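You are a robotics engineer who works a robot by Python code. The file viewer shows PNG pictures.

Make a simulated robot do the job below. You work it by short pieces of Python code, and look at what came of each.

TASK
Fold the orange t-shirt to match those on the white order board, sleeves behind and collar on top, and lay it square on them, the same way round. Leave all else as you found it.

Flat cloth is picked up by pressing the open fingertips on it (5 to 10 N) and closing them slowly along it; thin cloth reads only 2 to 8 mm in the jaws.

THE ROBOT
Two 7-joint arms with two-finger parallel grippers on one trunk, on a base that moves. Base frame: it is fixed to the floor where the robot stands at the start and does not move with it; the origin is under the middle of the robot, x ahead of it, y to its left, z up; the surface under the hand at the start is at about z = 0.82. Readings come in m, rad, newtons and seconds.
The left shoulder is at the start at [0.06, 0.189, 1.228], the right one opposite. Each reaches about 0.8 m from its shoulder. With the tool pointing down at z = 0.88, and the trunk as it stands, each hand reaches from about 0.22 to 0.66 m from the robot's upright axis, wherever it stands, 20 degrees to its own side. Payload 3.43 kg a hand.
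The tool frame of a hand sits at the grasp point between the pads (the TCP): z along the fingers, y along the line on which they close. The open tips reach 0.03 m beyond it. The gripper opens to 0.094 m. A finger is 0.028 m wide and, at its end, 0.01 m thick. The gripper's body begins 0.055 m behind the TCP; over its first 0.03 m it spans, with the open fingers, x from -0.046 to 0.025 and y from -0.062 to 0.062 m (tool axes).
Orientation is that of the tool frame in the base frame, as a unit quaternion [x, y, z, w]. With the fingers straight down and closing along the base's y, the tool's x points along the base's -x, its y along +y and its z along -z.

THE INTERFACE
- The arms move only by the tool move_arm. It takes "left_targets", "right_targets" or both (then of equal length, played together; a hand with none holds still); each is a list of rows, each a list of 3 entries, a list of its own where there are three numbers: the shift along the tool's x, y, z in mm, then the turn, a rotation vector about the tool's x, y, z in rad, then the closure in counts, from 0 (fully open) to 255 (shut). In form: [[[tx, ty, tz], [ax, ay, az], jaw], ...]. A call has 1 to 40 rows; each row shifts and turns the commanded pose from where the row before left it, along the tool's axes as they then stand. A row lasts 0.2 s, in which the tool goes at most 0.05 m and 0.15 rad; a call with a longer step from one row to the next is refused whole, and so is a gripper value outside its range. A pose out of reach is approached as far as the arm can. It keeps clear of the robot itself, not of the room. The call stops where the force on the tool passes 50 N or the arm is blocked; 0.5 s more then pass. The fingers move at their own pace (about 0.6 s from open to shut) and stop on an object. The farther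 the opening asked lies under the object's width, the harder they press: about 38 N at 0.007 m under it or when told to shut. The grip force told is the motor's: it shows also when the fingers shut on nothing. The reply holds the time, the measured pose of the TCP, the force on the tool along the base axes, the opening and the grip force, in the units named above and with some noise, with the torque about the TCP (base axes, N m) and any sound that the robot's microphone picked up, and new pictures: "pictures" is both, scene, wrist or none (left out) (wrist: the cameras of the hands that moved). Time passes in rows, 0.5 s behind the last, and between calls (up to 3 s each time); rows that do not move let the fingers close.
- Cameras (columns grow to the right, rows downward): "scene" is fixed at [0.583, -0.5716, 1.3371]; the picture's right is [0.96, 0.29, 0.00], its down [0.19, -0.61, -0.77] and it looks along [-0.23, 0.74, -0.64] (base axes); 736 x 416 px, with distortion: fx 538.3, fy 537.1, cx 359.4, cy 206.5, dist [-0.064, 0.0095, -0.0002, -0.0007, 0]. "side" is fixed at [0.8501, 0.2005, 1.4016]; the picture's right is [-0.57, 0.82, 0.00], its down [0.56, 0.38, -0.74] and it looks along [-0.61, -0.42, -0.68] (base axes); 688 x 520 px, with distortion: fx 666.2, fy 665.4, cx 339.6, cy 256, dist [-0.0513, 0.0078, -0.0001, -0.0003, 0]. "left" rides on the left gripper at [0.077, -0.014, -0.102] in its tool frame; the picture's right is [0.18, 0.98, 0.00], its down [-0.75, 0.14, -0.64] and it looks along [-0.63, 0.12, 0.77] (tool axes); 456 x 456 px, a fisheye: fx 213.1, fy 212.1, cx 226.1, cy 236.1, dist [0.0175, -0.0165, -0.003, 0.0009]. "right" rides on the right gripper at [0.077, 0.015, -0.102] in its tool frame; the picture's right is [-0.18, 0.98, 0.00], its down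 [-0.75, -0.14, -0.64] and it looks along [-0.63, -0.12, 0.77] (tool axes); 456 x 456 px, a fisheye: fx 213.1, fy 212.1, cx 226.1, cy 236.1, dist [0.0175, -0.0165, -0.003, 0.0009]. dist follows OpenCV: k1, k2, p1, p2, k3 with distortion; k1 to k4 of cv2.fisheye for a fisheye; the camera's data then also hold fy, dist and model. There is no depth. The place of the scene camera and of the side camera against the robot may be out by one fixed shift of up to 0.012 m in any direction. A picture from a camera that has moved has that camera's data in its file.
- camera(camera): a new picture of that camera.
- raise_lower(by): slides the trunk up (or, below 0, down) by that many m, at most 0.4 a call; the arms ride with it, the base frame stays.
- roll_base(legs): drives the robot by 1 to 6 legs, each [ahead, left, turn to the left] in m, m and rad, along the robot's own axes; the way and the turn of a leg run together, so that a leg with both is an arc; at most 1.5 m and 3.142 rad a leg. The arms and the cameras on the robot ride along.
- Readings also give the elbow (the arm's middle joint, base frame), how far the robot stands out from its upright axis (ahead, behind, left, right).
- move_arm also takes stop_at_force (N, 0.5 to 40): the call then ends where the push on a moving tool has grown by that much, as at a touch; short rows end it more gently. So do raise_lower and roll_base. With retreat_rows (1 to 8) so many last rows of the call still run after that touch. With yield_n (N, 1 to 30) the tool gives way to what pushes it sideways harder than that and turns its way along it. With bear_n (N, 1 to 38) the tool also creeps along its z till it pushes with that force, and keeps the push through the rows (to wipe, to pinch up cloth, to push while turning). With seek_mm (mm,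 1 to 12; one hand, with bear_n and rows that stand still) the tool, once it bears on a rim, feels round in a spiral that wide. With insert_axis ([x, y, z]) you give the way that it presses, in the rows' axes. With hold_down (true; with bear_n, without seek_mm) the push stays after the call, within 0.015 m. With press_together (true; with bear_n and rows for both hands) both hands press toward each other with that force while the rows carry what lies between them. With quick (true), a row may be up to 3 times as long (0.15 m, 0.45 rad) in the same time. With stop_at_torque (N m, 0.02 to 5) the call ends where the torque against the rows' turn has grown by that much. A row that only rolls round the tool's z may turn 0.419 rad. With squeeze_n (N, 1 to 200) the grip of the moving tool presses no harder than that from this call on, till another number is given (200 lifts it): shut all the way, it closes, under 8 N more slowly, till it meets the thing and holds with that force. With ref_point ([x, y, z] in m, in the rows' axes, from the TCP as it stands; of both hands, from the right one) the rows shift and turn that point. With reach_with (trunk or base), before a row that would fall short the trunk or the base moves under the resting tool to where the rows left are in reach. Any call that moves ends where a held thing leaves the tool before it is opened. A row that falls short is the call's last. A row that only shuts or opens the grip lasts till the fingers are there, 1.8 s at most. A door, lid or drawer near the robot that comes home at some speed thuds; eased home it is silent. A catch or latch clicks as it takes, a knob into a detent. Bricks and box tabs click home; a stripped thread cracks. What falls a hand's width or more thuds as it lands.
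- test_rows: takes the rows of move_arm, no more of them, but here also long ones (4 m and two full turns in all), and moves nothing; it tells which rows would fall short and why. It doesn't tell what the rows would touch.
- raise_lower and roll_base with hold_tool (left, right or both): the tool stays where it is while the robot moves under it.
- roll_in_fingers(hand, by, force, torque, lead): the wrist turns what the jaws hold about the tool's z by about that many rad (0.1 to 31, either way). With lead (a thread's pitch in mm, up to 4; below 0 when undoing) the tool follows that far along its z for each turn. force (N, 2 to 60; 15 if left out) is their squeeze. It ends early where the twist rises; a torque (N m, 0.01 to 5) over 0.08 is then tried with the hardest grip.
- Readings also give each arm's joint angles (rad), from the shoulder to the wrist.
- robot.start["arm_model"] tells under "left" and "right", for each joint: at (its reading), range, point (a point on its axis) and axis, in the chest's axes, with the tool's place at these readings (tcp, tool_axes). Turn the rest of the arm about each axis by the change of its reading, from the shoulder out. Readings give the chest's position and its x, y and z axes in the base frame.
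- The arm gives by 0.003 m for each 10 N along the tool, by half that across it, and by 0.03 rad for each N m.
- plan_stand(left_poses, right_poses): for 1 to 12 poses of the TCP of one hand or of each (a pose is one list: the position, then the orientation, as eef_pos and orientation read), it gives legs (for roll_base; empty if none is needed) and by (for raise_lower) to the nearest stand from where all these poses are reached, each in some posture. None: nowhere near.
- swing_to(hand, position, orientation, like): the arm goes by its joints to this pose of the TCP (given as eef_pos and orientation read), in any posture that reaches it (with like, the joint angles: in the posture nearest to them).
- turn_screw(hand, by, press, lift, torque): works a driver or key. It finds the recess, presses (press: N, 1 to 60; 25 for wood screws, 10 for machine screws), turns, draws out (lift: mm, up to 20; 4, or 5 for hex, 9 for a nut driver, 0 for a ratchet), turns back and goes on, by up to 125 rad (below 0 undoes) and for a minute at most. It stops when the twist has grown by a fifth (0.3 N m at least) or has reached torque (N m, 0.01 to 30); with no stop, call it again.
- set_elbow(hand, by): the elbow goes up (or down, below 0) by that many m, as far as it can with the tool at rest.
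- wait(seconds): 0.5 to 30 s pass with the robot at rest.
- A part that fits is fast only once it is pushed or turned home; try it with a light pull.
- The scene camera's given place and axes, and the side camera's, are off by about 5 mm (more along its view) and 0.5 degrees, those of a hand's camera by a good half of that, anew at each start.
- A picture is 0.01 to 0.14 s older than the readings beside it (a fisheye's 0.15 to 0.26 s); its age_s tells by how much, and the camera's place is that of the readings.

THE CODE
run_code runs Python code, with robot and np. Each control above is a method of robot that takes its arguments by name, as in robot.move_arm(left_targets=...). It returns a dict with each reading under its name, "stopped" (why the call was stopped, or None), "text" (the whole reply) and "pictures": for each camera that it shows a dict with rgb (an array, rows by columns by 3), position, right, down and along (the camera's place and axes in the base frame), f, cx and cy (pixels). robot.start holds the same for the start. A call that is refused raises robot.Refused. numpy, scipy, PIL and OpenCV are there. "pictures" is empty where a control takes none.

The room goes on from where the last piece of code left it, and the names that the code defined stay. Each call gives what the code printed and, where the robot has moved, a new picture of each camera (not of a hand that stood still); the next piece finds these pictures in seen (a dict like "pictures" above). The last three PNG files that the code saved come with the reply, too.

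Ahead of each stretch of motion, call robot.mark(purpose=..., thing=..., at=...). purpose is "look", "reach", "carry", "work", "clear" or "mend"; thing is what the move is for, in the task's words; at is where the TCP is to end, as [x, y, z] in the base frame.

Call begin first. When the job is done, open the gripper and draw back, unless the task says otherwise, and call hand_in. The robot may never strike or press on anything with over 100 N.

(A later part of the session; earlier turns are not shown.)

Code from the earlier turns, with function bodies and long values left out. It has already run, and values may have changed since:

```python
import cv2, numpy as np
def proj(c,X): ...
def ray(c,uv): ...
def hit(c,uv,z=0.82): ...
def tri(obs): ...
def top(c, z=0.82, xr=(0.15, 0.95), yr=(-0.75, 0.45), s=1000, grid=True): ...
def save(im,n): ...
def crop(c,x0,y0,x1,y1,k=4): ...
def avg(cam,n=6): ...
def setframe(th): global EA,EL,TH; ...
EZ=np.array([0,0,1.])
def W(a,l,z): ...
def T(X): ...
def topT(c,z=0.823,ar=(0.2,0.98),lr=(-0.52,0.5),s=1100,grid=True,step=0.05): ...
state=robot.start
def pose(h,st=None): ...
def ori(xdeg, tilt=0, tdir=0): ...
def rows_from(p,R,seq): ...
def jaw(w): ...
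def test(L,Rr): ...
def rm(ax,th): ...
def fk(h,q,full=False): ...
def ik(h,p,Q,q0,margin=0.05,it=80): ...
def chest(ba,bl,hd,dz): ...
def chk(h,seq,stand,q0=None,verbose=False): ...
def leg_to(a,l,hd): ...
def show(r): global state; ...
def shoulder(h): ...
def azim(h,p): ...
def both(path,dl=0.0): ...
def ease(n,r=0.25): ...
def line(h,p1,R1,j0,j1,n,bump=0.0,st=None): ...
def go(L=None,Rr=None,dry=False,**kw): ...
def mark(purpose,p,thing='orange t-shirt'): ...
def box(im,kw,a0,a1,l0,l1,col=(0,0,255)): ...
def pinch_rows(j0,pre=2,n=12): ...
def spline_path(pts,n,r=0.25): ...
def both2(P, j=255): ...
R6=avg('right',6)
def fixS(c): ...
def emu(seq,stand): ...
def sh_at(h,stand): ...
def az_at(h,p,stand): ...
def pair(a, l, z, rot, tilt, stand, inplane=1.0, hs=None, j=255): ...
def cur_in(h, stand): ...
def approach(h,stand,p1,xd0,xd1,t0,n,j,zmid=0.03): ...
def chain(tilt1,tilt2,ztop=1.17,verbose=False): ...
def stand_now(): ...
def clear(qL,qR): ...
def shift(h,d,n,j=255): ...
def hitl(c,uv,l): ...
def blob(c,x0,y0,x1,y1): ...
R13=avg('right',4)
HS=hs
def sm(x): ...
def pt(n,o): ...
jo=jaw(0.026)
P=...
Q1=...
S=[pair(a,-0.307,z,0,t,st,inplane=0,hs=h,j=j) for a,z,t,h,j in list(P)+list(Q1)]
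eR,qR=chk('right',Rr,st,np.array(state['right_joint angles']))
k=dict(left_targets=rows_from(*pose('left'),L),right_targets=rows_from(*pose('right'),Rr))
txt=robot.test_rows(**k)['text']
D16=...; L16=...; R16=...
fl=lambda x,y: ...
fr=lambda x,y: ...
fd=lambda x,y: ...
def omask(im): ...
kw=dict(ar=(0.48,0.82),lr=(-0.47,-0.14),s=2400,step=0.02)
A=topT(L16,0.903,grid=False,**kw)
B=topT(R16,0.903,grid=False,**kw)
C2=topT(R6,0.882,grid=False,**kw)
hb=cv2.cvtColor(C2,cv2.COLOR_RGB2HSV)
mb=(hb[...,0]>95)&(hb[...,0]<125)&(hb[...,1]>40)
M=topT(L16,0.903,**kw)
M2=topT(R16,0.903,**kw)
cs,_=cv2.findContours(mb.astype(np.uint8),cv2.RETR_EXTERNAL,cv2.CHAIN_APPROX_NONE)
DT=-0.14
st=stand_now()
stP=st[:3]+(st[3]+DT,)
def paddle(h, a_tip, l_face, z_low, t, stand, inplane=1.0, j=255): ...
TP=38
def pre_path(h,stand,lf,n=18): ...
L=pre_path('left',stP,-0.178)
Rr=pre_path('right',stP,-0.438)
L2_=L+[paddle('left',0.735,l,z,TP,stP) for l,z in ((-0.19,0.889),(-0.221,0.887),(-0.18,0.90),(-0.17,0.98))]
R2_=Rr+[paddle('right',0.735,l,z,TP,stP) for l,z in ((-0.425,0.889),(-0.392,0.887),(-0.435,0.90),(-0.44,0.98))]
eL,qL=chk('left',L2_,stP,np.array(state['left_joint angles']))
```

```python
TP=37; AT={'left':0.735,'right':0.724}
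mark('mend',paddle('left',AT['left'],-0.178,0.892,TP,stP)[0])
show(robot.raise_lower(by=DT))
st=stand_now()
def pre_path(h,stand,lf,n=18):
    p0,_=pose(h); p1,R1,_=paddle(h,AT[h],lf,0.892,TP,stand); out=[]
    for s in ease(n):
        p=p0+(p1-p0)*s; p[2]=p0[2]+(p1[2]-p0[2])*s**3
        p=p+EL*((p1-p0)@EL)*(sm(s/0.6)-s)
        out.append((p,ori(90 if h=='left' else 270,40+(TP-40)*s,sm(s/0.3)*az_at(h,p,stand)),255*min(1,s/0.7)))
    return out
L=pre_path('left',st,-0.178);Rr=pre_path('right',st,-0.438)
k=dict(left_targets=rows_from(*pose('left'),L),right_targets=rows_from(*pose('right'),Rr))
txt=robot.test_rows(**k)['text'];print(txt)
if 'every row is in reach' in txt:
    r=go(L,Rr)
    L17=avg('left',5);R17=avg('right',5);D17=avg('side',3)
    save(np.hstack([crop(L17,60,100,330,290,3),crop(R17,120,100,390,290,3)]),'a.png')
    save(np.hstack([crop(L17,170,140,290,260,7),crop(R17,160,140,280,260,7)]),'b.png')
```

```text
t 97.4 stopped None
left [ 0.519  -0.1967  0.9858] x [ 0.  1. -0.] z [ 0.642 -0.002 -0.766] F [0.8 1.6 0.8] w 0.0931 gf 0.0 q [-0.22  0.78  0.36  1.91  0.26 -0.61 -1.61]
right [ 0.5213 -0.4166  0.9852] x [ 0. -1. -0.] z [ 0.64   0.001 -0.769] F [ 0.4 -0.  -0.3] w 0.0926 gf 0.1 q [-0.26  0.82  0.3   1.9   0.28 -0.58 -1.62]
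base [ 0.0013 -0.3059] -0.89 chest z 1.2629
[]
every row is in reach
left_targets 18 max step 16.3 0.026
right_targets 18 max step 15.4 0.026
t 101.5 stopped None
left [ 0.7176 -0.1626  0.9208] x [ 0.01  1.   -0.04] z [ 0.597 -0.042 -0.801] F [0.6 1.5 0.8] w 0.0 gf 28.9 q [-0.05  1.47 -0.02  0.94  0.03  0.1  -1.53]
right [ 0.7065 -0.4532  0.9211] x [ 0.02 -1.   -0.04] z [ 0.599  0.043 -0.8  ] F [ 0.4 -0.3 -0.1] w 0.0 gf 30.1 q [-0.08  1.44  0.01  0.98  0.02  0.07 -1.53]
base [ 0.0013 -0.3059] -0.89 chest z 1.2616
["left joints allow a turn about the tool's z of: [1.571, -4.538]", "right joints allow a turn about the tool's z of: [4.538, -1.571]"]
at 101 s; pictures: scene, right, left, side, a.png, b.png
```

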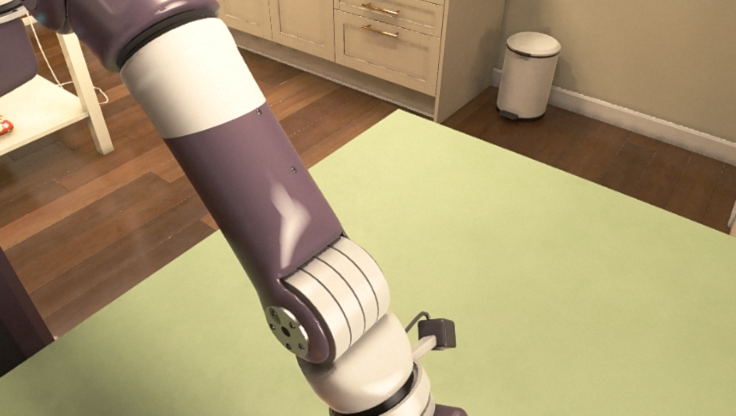

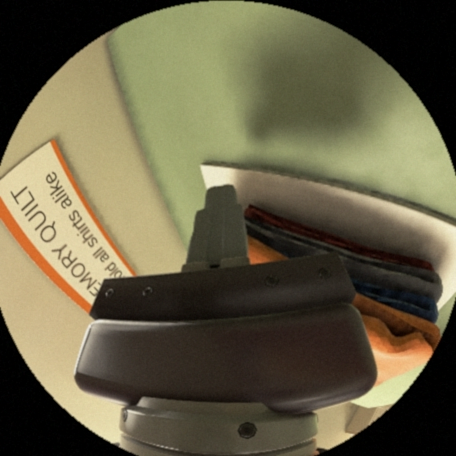

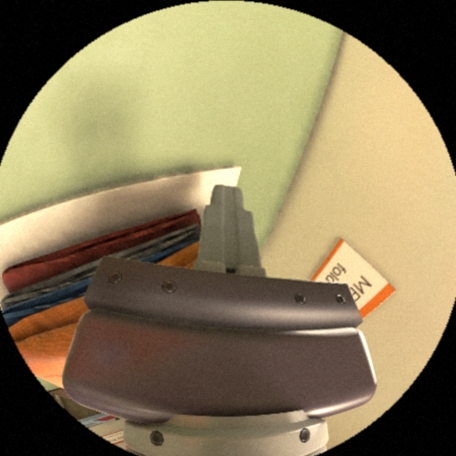

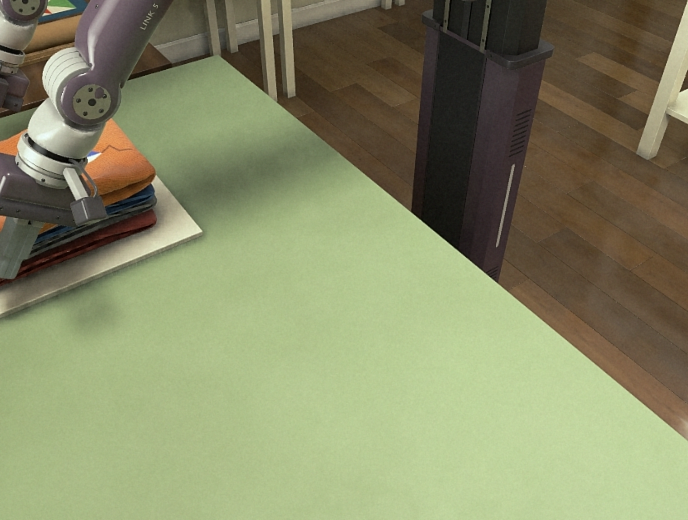

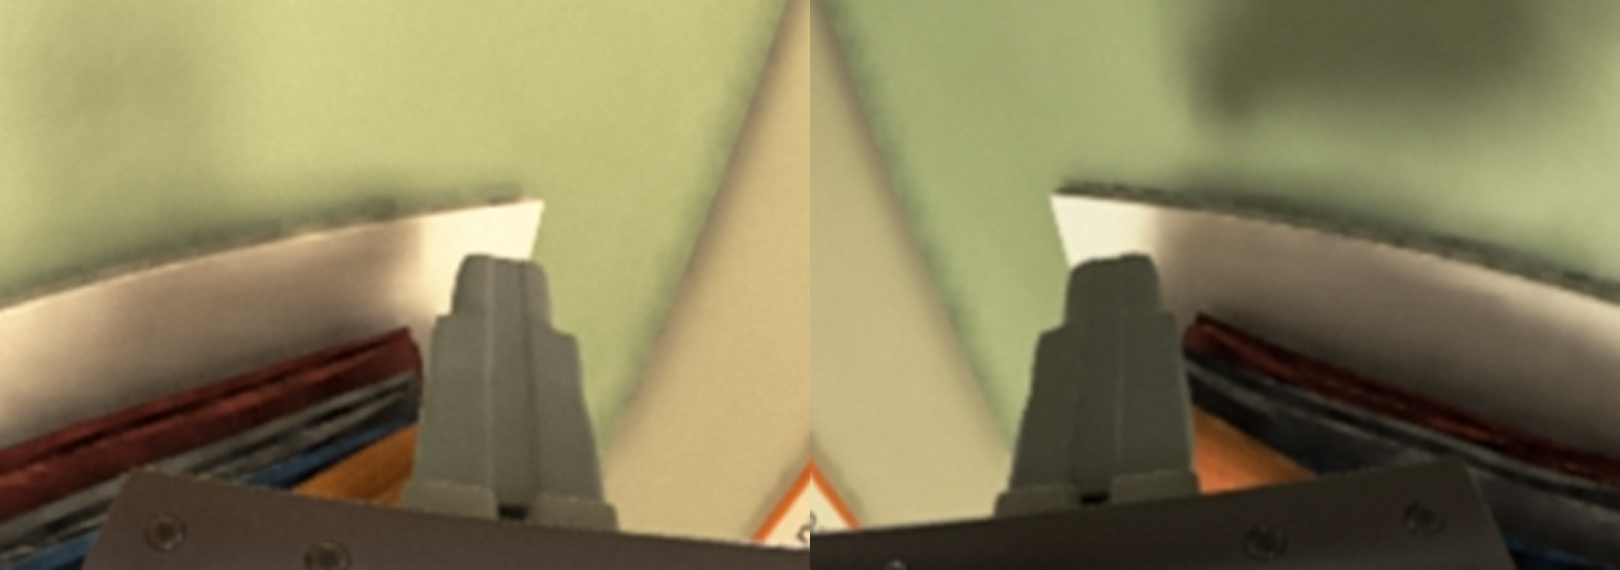

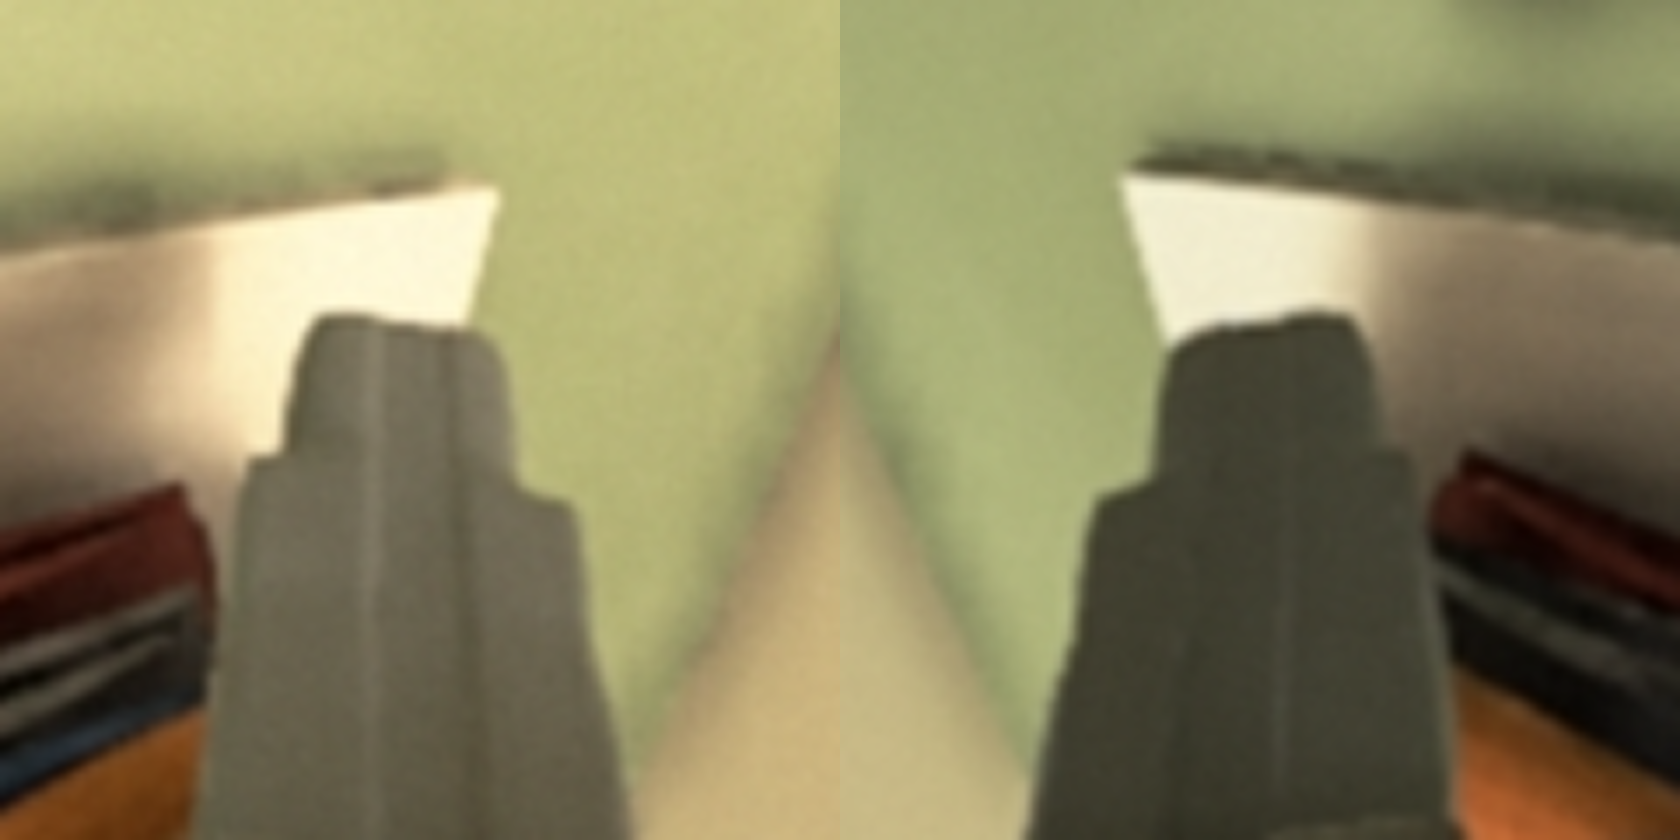

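```python
print('L blue',[hitl(L17,u,-0.212) for u in [(168,250),(158,256),(185,243)]],'orange low',[hitl(L17,u,-0.198) for u in [(197,242),(180,249),(165,261)]])
print('R orange low',[hitl(R17,u,-0.415) for u in [(249,237),(265,246),(283,258)]],'R blue',[hitl(R17,u,-0.402) for u in [(365,285),(400,298)]])
print('L red far',hitl(L17,(196,209),-0.21),'R red far',hitl(R17,(250,205),-0.398))
def sideview(c,l,ar=(0.5,0.8),zr=(0.82,0.95),s=3000):
    A,Z=np.meshgrid(np.arange(ar[0],ar[1],1/s),np.arange(zr[1],zr[0],-1/s))
    uv=proj(c,A[...,None]*EA+l*EL+Z[...,None]*EZ).astype(np.float32)
    im=cv2.remap(np.ascontiguousarray(c['rgb']),uv[...,0],uv[...,1],cv2.INTER_CUBIC)
    im=(255*(im/255.)**0.7).astype(np.uint8)
    for z in np.arange(0.83,0.95,0.01):
        r_=int((zr[1]-z)*s);cv2.line(im,(0,r_),(im.shape[1],r_),(255,255,255),1);cv2.putText(im,'%.2f'%z,(2,r_-2),0,0.4,(0,255,255),1)
    for a in np.arange(0.52,0.8,0.04):
        r_=int((a-ar[0])*s);cv2.putText(im,'%.2f'%a,(r_-14,12),0,0.4,(0,255,255),1);cv2.line(im,(r_,14),(r_,24),(0,255,255),1)
    return im
save(np.vstack([sideview(L17,-0.21),sideview(R17,-0.403),sideview(D16,-0.205)]),'a.png')
```

```text
L blue [array([ 0.699, -0.212,  0.883]), array([ 0.689, -0.212,  0.886]), array([ 0.716, -0.212,  0.882])] orange low [array([ 0.717, -0.198,  0.896]), array([ 0.702, -0.198,  0.897]), array([ 0.687, -0.198,  0.903])]
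R orange low [array([ 0.715, -0.415,  0.891]), array([ 0.698, -0.415,  0.895]), array([ 0.68 , -0.415,  0.9  ])] R blue [array([ 0.616, -0.402,  0.887]), array([ 0.586, -0.402,  0.888])]
L red far [ 0.748 -0.21   0.845] R red far [ 0.752 -0.398  0.832]
at 101 s; pictures: a.png
```

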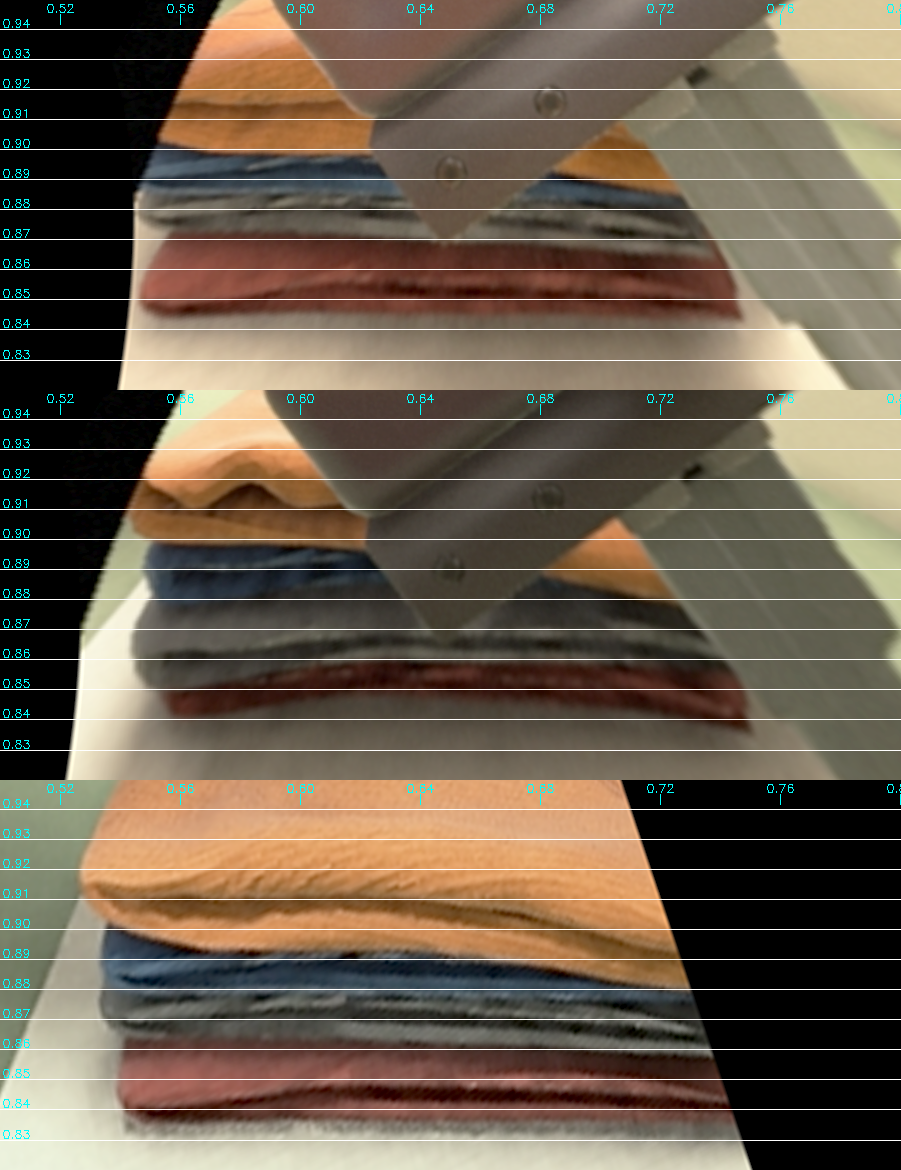

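```python
def pat(f0,f1,z0,z1,n):
    out=[]
    for h in ('left','right'):
        out.append([paddle(h,AT[h],f0[h]+(f1[h]-f0[h])*s,z0+(z1-z0)*s,TP,st) for s in ease(n)])
    return out
F0={'left':-0.178,'right':-0.438};F1={'left':-0.221,'right':-0.392}
L,Rr=pat(F0,F1,0.891,0.891,9)
mark('mend',L[-1][0])
r=go(L,Rr,stop_at_force=5)
D18=avg('side',3)
save(crop(D18,0,60,260,340,4),'a.png')
```

```text
left_targets 9 max step 5.8 0.006
right_targets 9 max step 6.2 0.006
t 103.8 stopped stopped in row 8 (right hand): the force on the tool changed by as much as was asked; the commanded pose now lies on the row's line, as far along as the tool got
left [ 0.7169 -0.1927  0.9212] x [ 0.02  1.   -0.07] z [ 0.601 -0.066 -0.796] F [ 0.1  1.  -0.1] w 0.0 gf 28.6 q [-0.1   1.48 -0.02  0.93 -0.03  0.1  -1.43]
right [ 0.7067 -0.4216  0.9214] x [ 0.02 -1.   -0.06] z [ 0.598  0.062 -0.799] F [-0.  -1.6  0.6] w 0.0 gf 30.3 q [-0.13  1.44  0.02  0.94 -0.13  0.09 -1.32]
base [ 0.0013 -0.3059] -0.89 chest z 1.2616
["left joints allow a turn about the tool's z of: [1.571, -4.538]", "right joints allow a turn about the tool's z of: [4.538, -1.571]", "stopped in row 8 (right hand): the force on the tool changed by as much as was asked; the commanded pose now lies on the row's line, as far along as the tool got"]
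at 104 s; pictures: scene, right, left, side, a.png
```

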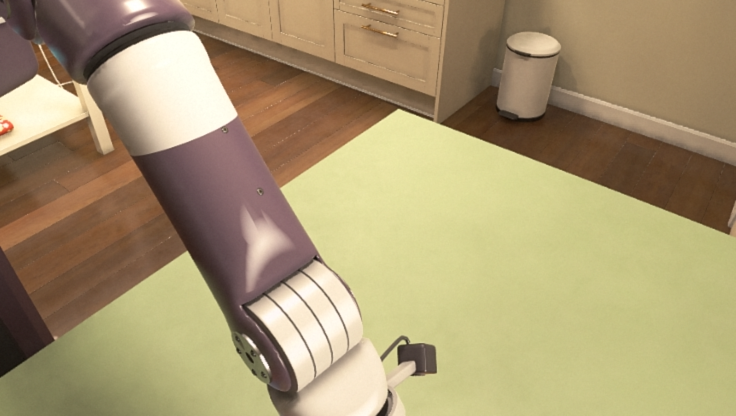

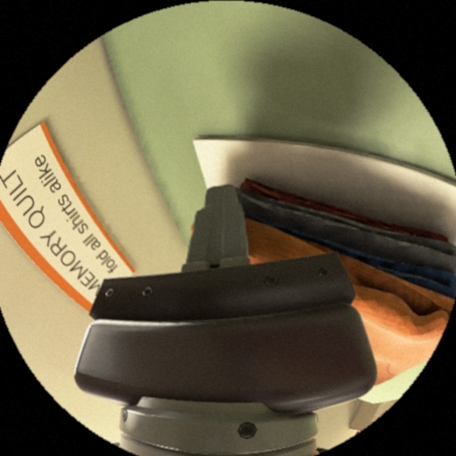

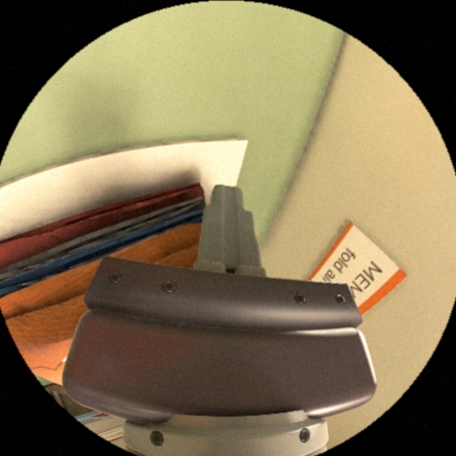

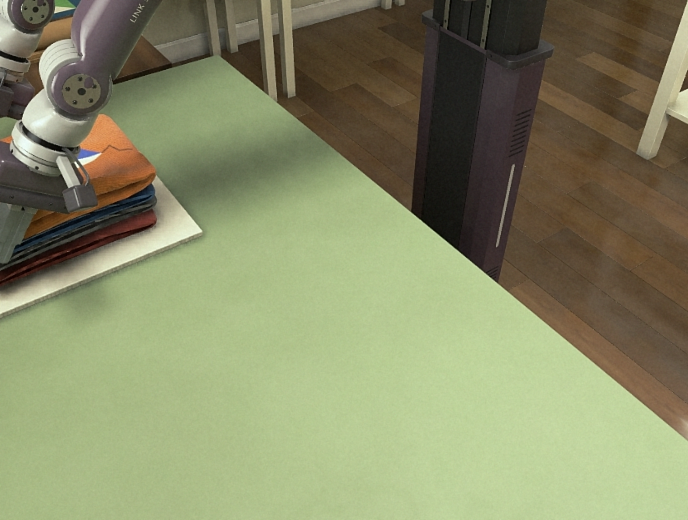

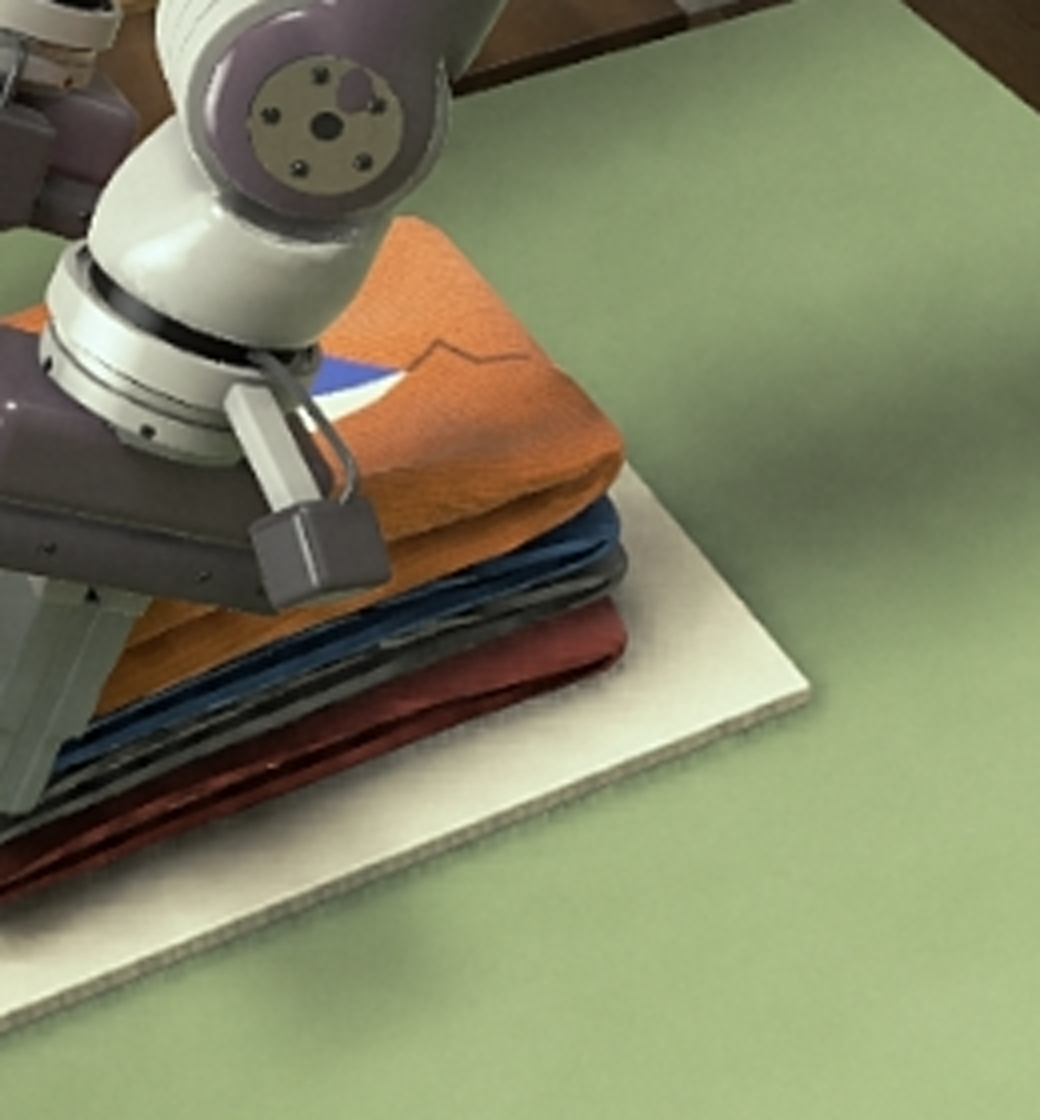

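```python
def face(h):
    p,R=pose(h); return T(p+0.03*R.apply([0,0,1]))[1]-(0.014 if h=='left' else -0.014)
Fc={h:face(h) for h in ('left','right')};print(Fc)
Fm={'left':Fc['left'],'right':Fc['right']-0.001};F1={'left':-0.222,'right':-0.392}
A1,B1=pat(Fc,Fm,0.891,0.898,2);A2,B2=pat(Fm,F1,0.898,0.898,4)
L,Rr=A1+A2,B1+B2
mark('mend',L[-1][0])
r=go(L,Rr,stop_at_force=5)
print({h:face(h) for h in ('left','right')})
D18=avg('side',3)
save(crop(D18,0,60,260,340,4),'a.png')
```

```text
{'left': np.float64(-0.20866594082288026), 'right': np.float64(-0.4057725170259405)}
left_targets 6 max step 4.1 0.005
right_targets 6 max step 4.5 0.006
t 105.5 stopped None
left [ 0.7174 -0.2062  0.9278] x [ 0.03  1.   -0.08] z [ 0.591 -0.085 -0.802] F [-0.3  0.1  0.2] w 0.0 gf 28.6 q [-0.12  1.47 -0.02  0.93  0.05  0.13 -1.49]
right [ 0.7055 -0.408   0.9272] x [ 0.03 -1.   -0.08] z [ 0.594  0.084 -0.8  ] F [-0.3 -0.2  0.1] w 0.0 gf 29.8 q [-0.15  1.43  0.01  0.97 -0.    0.09 -1.43]
base [ 0.0013 -0.3059] -0.89 chest z 1.2616
["left joints allow a turn about the tool's z of: [1.571, -4.538]", "right joints allow a turn about the tool's z of: [4.538, -1.571]"]
{'left': np.float64(-0.22272883065476173), 'right': np.float64(-0.3914625581267622)}
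at 106 s; pictures: scene, right, left, side, a.png
```

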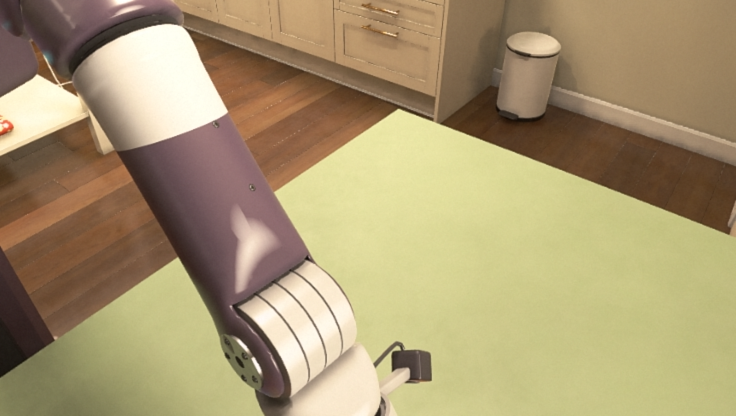

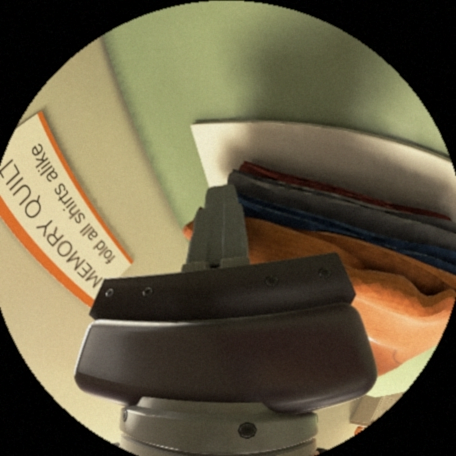

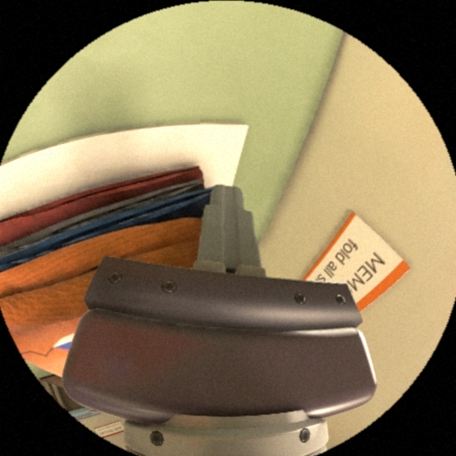

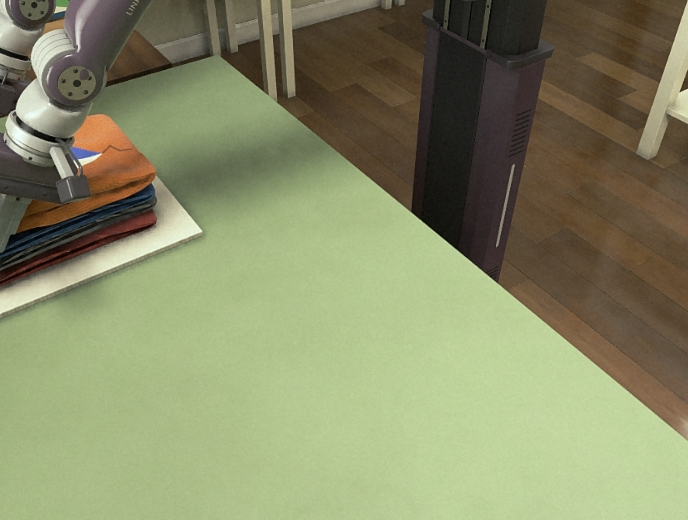

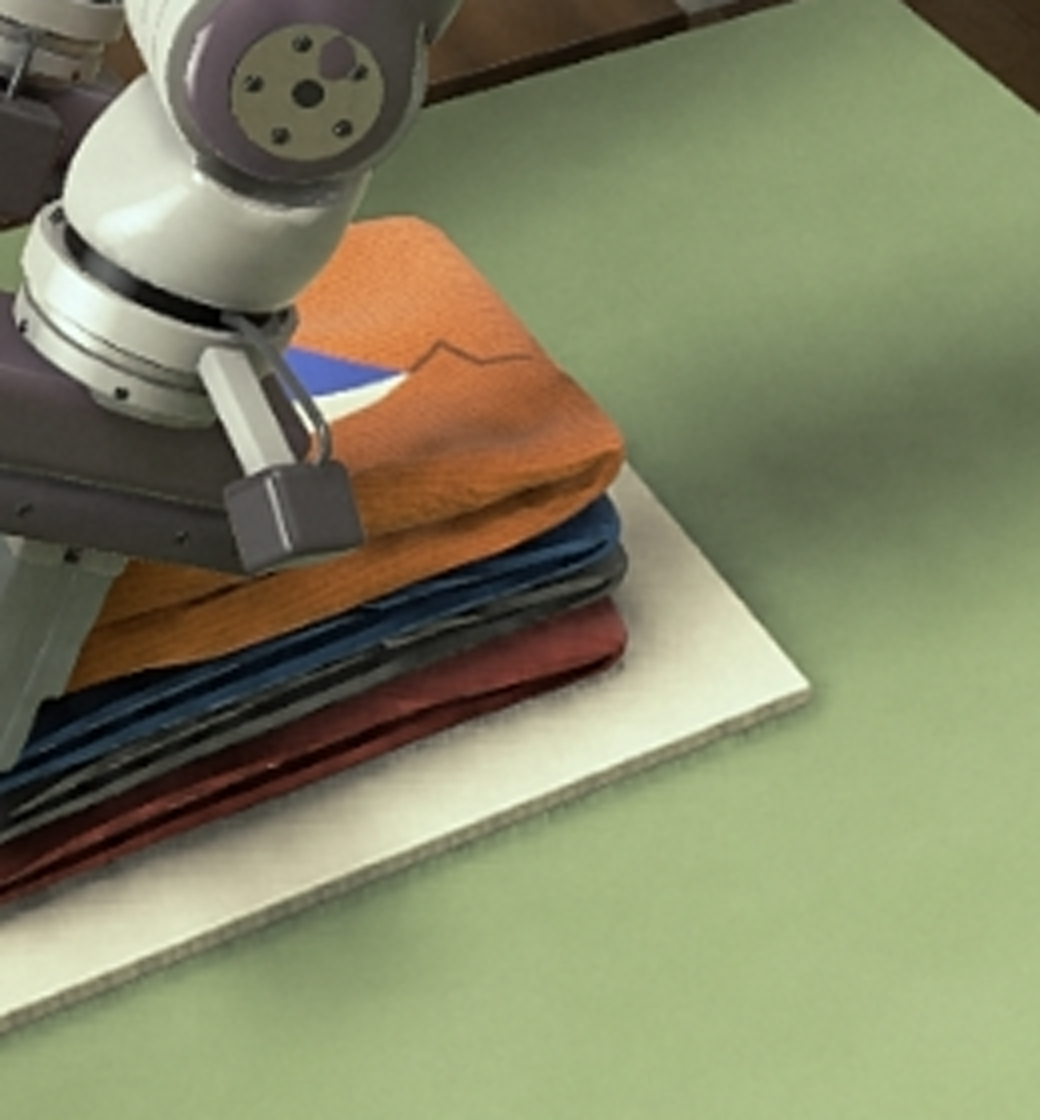

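```python
Fc={h:face(h) for h in ('left','right')}
L,Rr=pat(Fc,{'left':-0.185,'right':-0.430},0.898,0.897,8)
mark('clear',L[-1][0])
r=go(L,Rr)
L19=avg('left',4);R19=avg('right',4);D19=avg('side',3)
save(np.vstack([np.hstack([sideview(L17,-0.21),sideview(L19,-0.21)]),np.hstack([sideview(R17,-0.403),sideview(R19,-0.403)]),np.hstack([sideview(D16,-0.205),sideview(D19,-0.205)])]),'a.png')
```

```text
left_targets 8 max step 5.7 0.009
right_targets 8 max step 5.9 0.007
t 107.8 stopped None
left [ 0.7165 -0.1691  0.9264] x [ 0.01  1.   -0.05] z [ 0.605 -0.048 -0.795] F [ 0.1 -0.2  0.1] w 0.0 gf 28.5 q [-0.06  1.44 -0.    0.97  0.02  0.08 -1.5 ]
right [ 0.7058 -0.4458  0.9277] x [ 0.02 -1.   -0.05] z [ 0.601  0.052 -0.797] F [-0.1 -0.1  0. ] w 0.0 gf 29.5 q [-0.09  1.41  0.03  0.99  0.05  0.06 -1.54]
base [ 0.0013 -0.3059] -0.89 chest z 1.2616
["left joints allow a turn about the tool's z of: [1.571, -4.538]", "right joints allow a turn about the tool's z of: [4.538, -1.571]"]
at 108 s; pictures: scene, right, left, side, a.png
```

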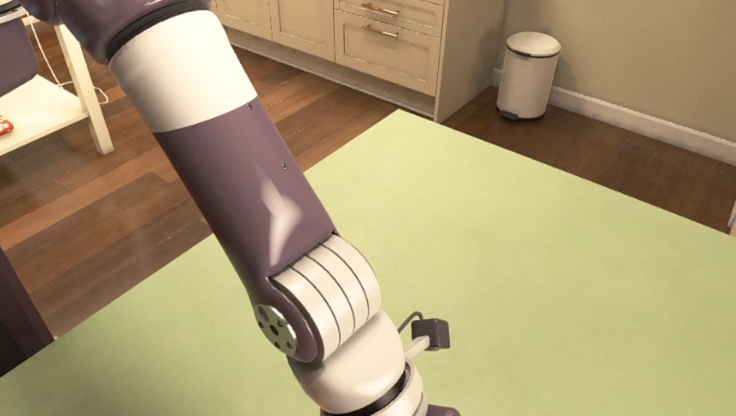

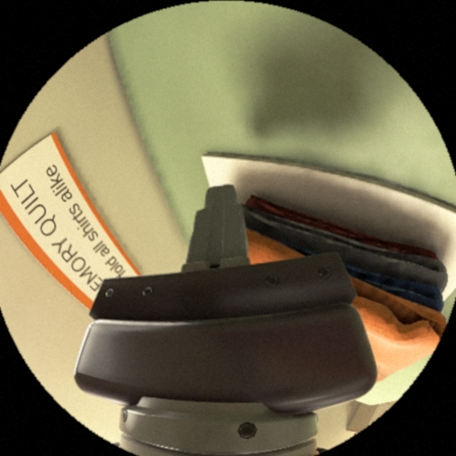

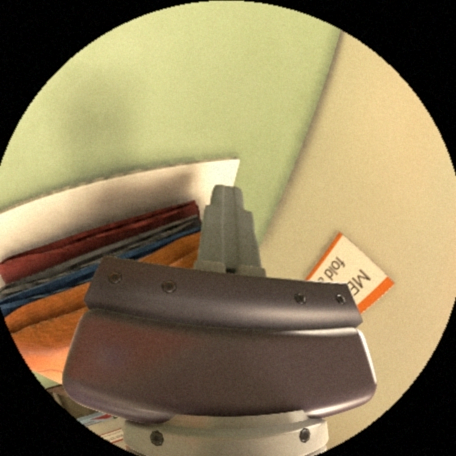

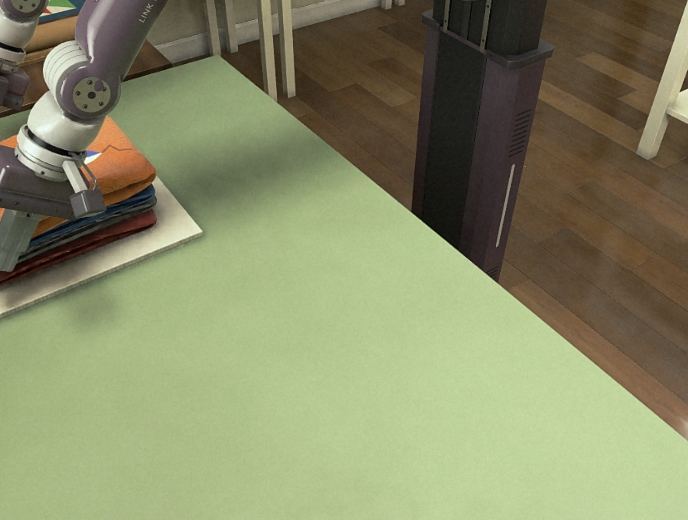

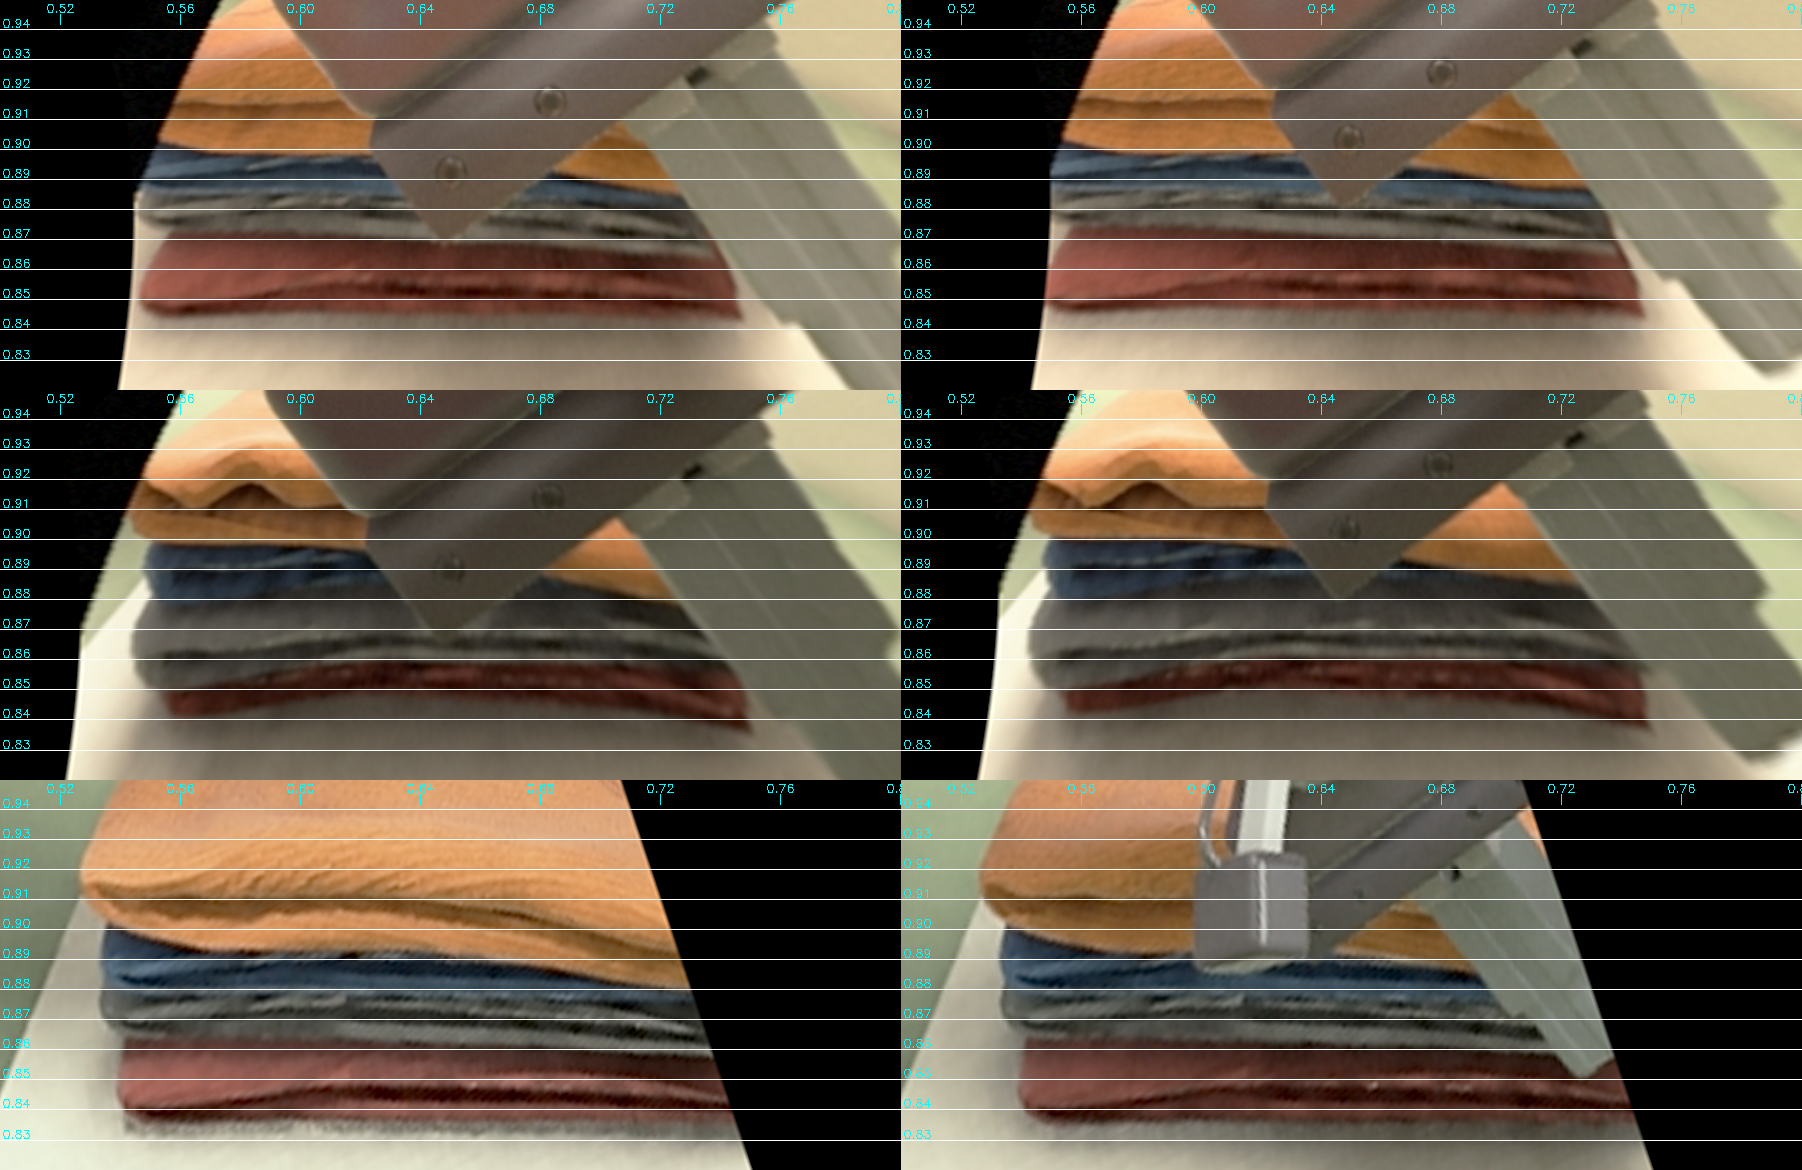

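```python
Fc={h:face(h) for h in ('left','right')}
F2={'left':-0.238,'right':-0.377}
L,Rr=pat(Fc,F2,0.898,0.898,9)
go(L,Rr,dry=True)
mark('mend',L[-1][0])
r=go(L,Rr,stop_at_force=5)
print({h:face(h) for h in ('left','right')})
D20=avg('side',3)
save(crop(D20,0,60,260,340,4),'a.png')
```

```text
left_targets 9 max step 7.2 0.009
right_targets 9 max step 7.2 0.007
every row is in reach
left_targets 9 max step 7.2 0.009
right_targets 9 max step 7.2 0.007
t 110.4 stopped None
left [ 0.7167 -0.2217  0.9281] x [ 0.03  1.   -0.09] z [ 0.592 -0.09  -0.801] F [-0.1  0.4  0.2] w 0.0 gf 28.5 q [-0.14  1.48 -0.02  0.91 -0.01  0.14 -1.4 ]
right [ 0.7063 -0.394   0.9281] x [ 0.03 -1.   -0.09] z [ 0.595  0.091 -0.798] F [-0.1 -1.9  3.3] w 0.0 gf 29.8 q [-0.18  1.44  0.01  0.94 -0.06  0.1  -1.35]
base [ 0.0013 -0.3059] -0.89 chest z 1.2617
["left joints allow a turn about the tool's z of: [1.571, -4.538]", "right joints allow a turn about the tool's z of: [4.363, -1.745]"]
{'left': np.float64(-0.23839700944407843), 'right': np.float64(-0.377225309061404)}
at 111 s; pictures: scene, right, left, side, a.png
```

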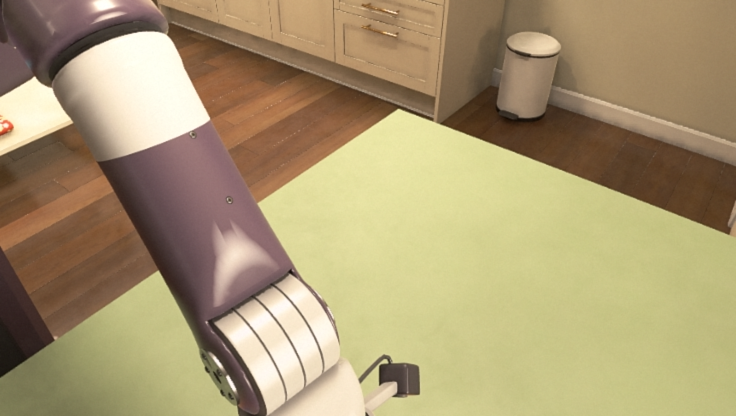

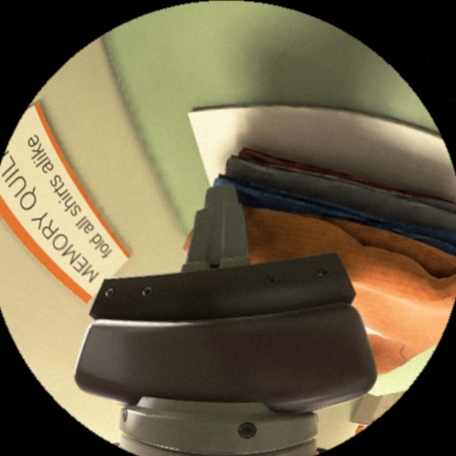

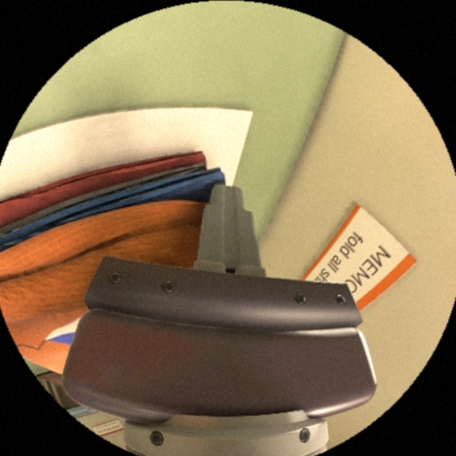

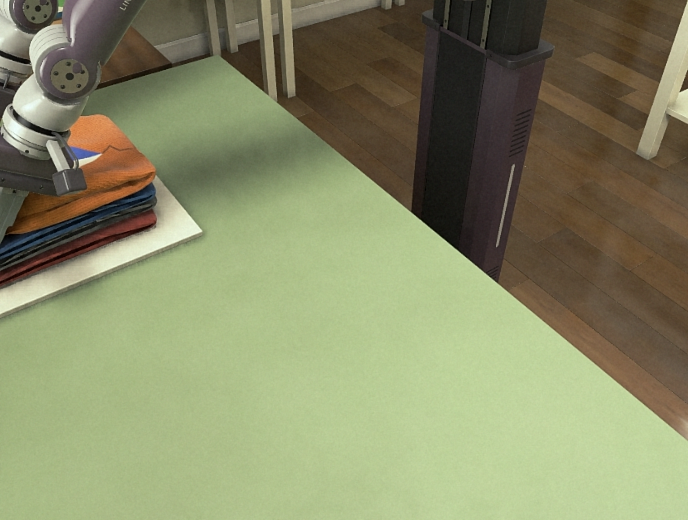

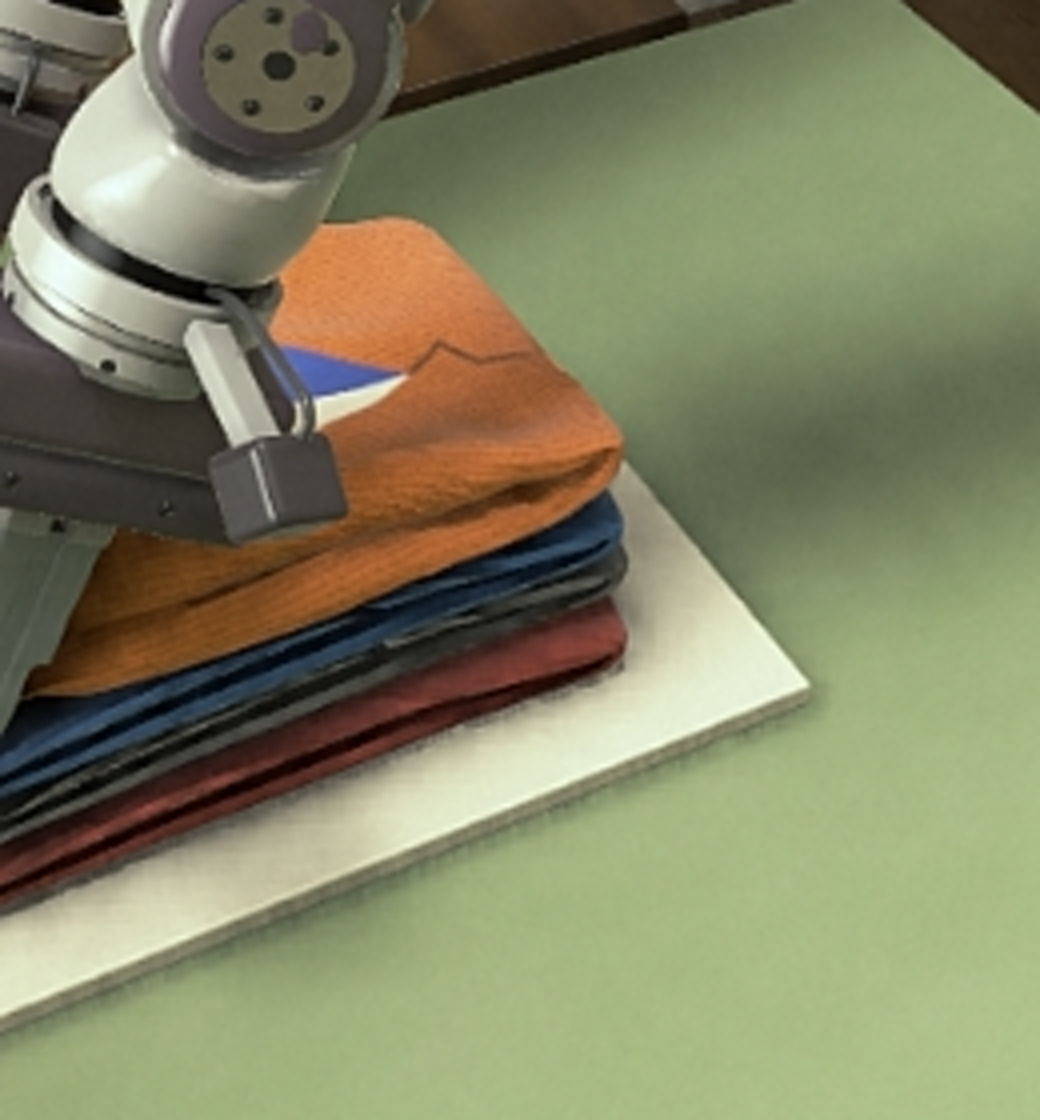

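```python
Fc={h:face(h) for h in ('left','right')}
out=[]
for h,fo,sg in (('left',-0.180,1),('right',-0.434,-1)):
    S=[]
    dz=0.005 if h=='right' else 0.002
    for s in ease(9):
        S.append(paddle(h,AT[h],Fc[h]+(fo-Fc[h])*s,0.898+dz*min(1,s/0.1),TP,st))
    p0=T(S[-1][0]); p1=np.array([0.535,-0.306+sg*0.125,1.115])
    for s in ease(15,0.3):
        q=p0+(p1-p0)*np.array([s**1.6,s,1-(1-s)**1.4]); p=W(*q)
        S.append((p,ori(90 if sg>0 else 270,TP,az_at(h,p,st)),255*(1-sm((s-0.25)/0.6))))
    out.append(S)
L,Rr=out
k=dict(left_targets=rows_from(*pose('left'),L),right_targets=rows_from(*pose('right'),Rr))
txt=robot.test_rows(**k)['text'];print(txt)
if 'every row is in reach' in txt:
    mark('clear',L[-1][0]); r=go(L,Rr)
    L21=avg('left',5);R21=avg('right',5);D21=avg('side',3)
    save(np.hstack([crop(L21,100,60,320,280,4),crop(R21,130,60,350,280,4)]),'a.png')
    save(crop(D21,0,60,260,340,4),'b.png')
    kw=dict(ar=(0.48,0.82),lr=(-0.47,-0.14),s=2400,step=0.02)
    ims=[topT(L21,0.903,**kw),topT(R21,0.903,**kw)]
    for M in ims: cv2.drawContours(M,[max(cs,key=len)],-1,(0,0,255),1)
    save(np.hstack(ims),'c.png')
```

```text
every row is in reach
left_targets 24 max step 25.1 0.008
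right_targets 24 max step 23.9 0.007
t 116.6 stopped None
left [ 0.536  -0.18    1.1144] x [ 0.03  1.   -0.08] z [ 0.6   -0.078 -0.796] F [ 0.1 -0.2  0. ] w 0.0929 gf 0.0 q [-0.11  0.03  0.94  1.51 -0.08  0.01 -1.37]
right [ 0.5359 -0.4304  1.114 ] x [ 0.04 -1.   -0.08] z [ 0.594  0.084 -0.8  ] F [-0.1 -0.   0.4] w 0.0929 gf 0.0 q [-0.15  0.07  0.9   1.51 -0.    0.02 -1.43]
base [ 0.0013 -0.3059] -0.89 chest z 1.2518
["left joints allow a turn about the tool's z of: [4.363, -4.363]", "right joints allow a turn about the tool's z of: [6.283, -4.363]"]
at 117 s; pictures: scene, right, left, side, a.png, b.png, c.png
```

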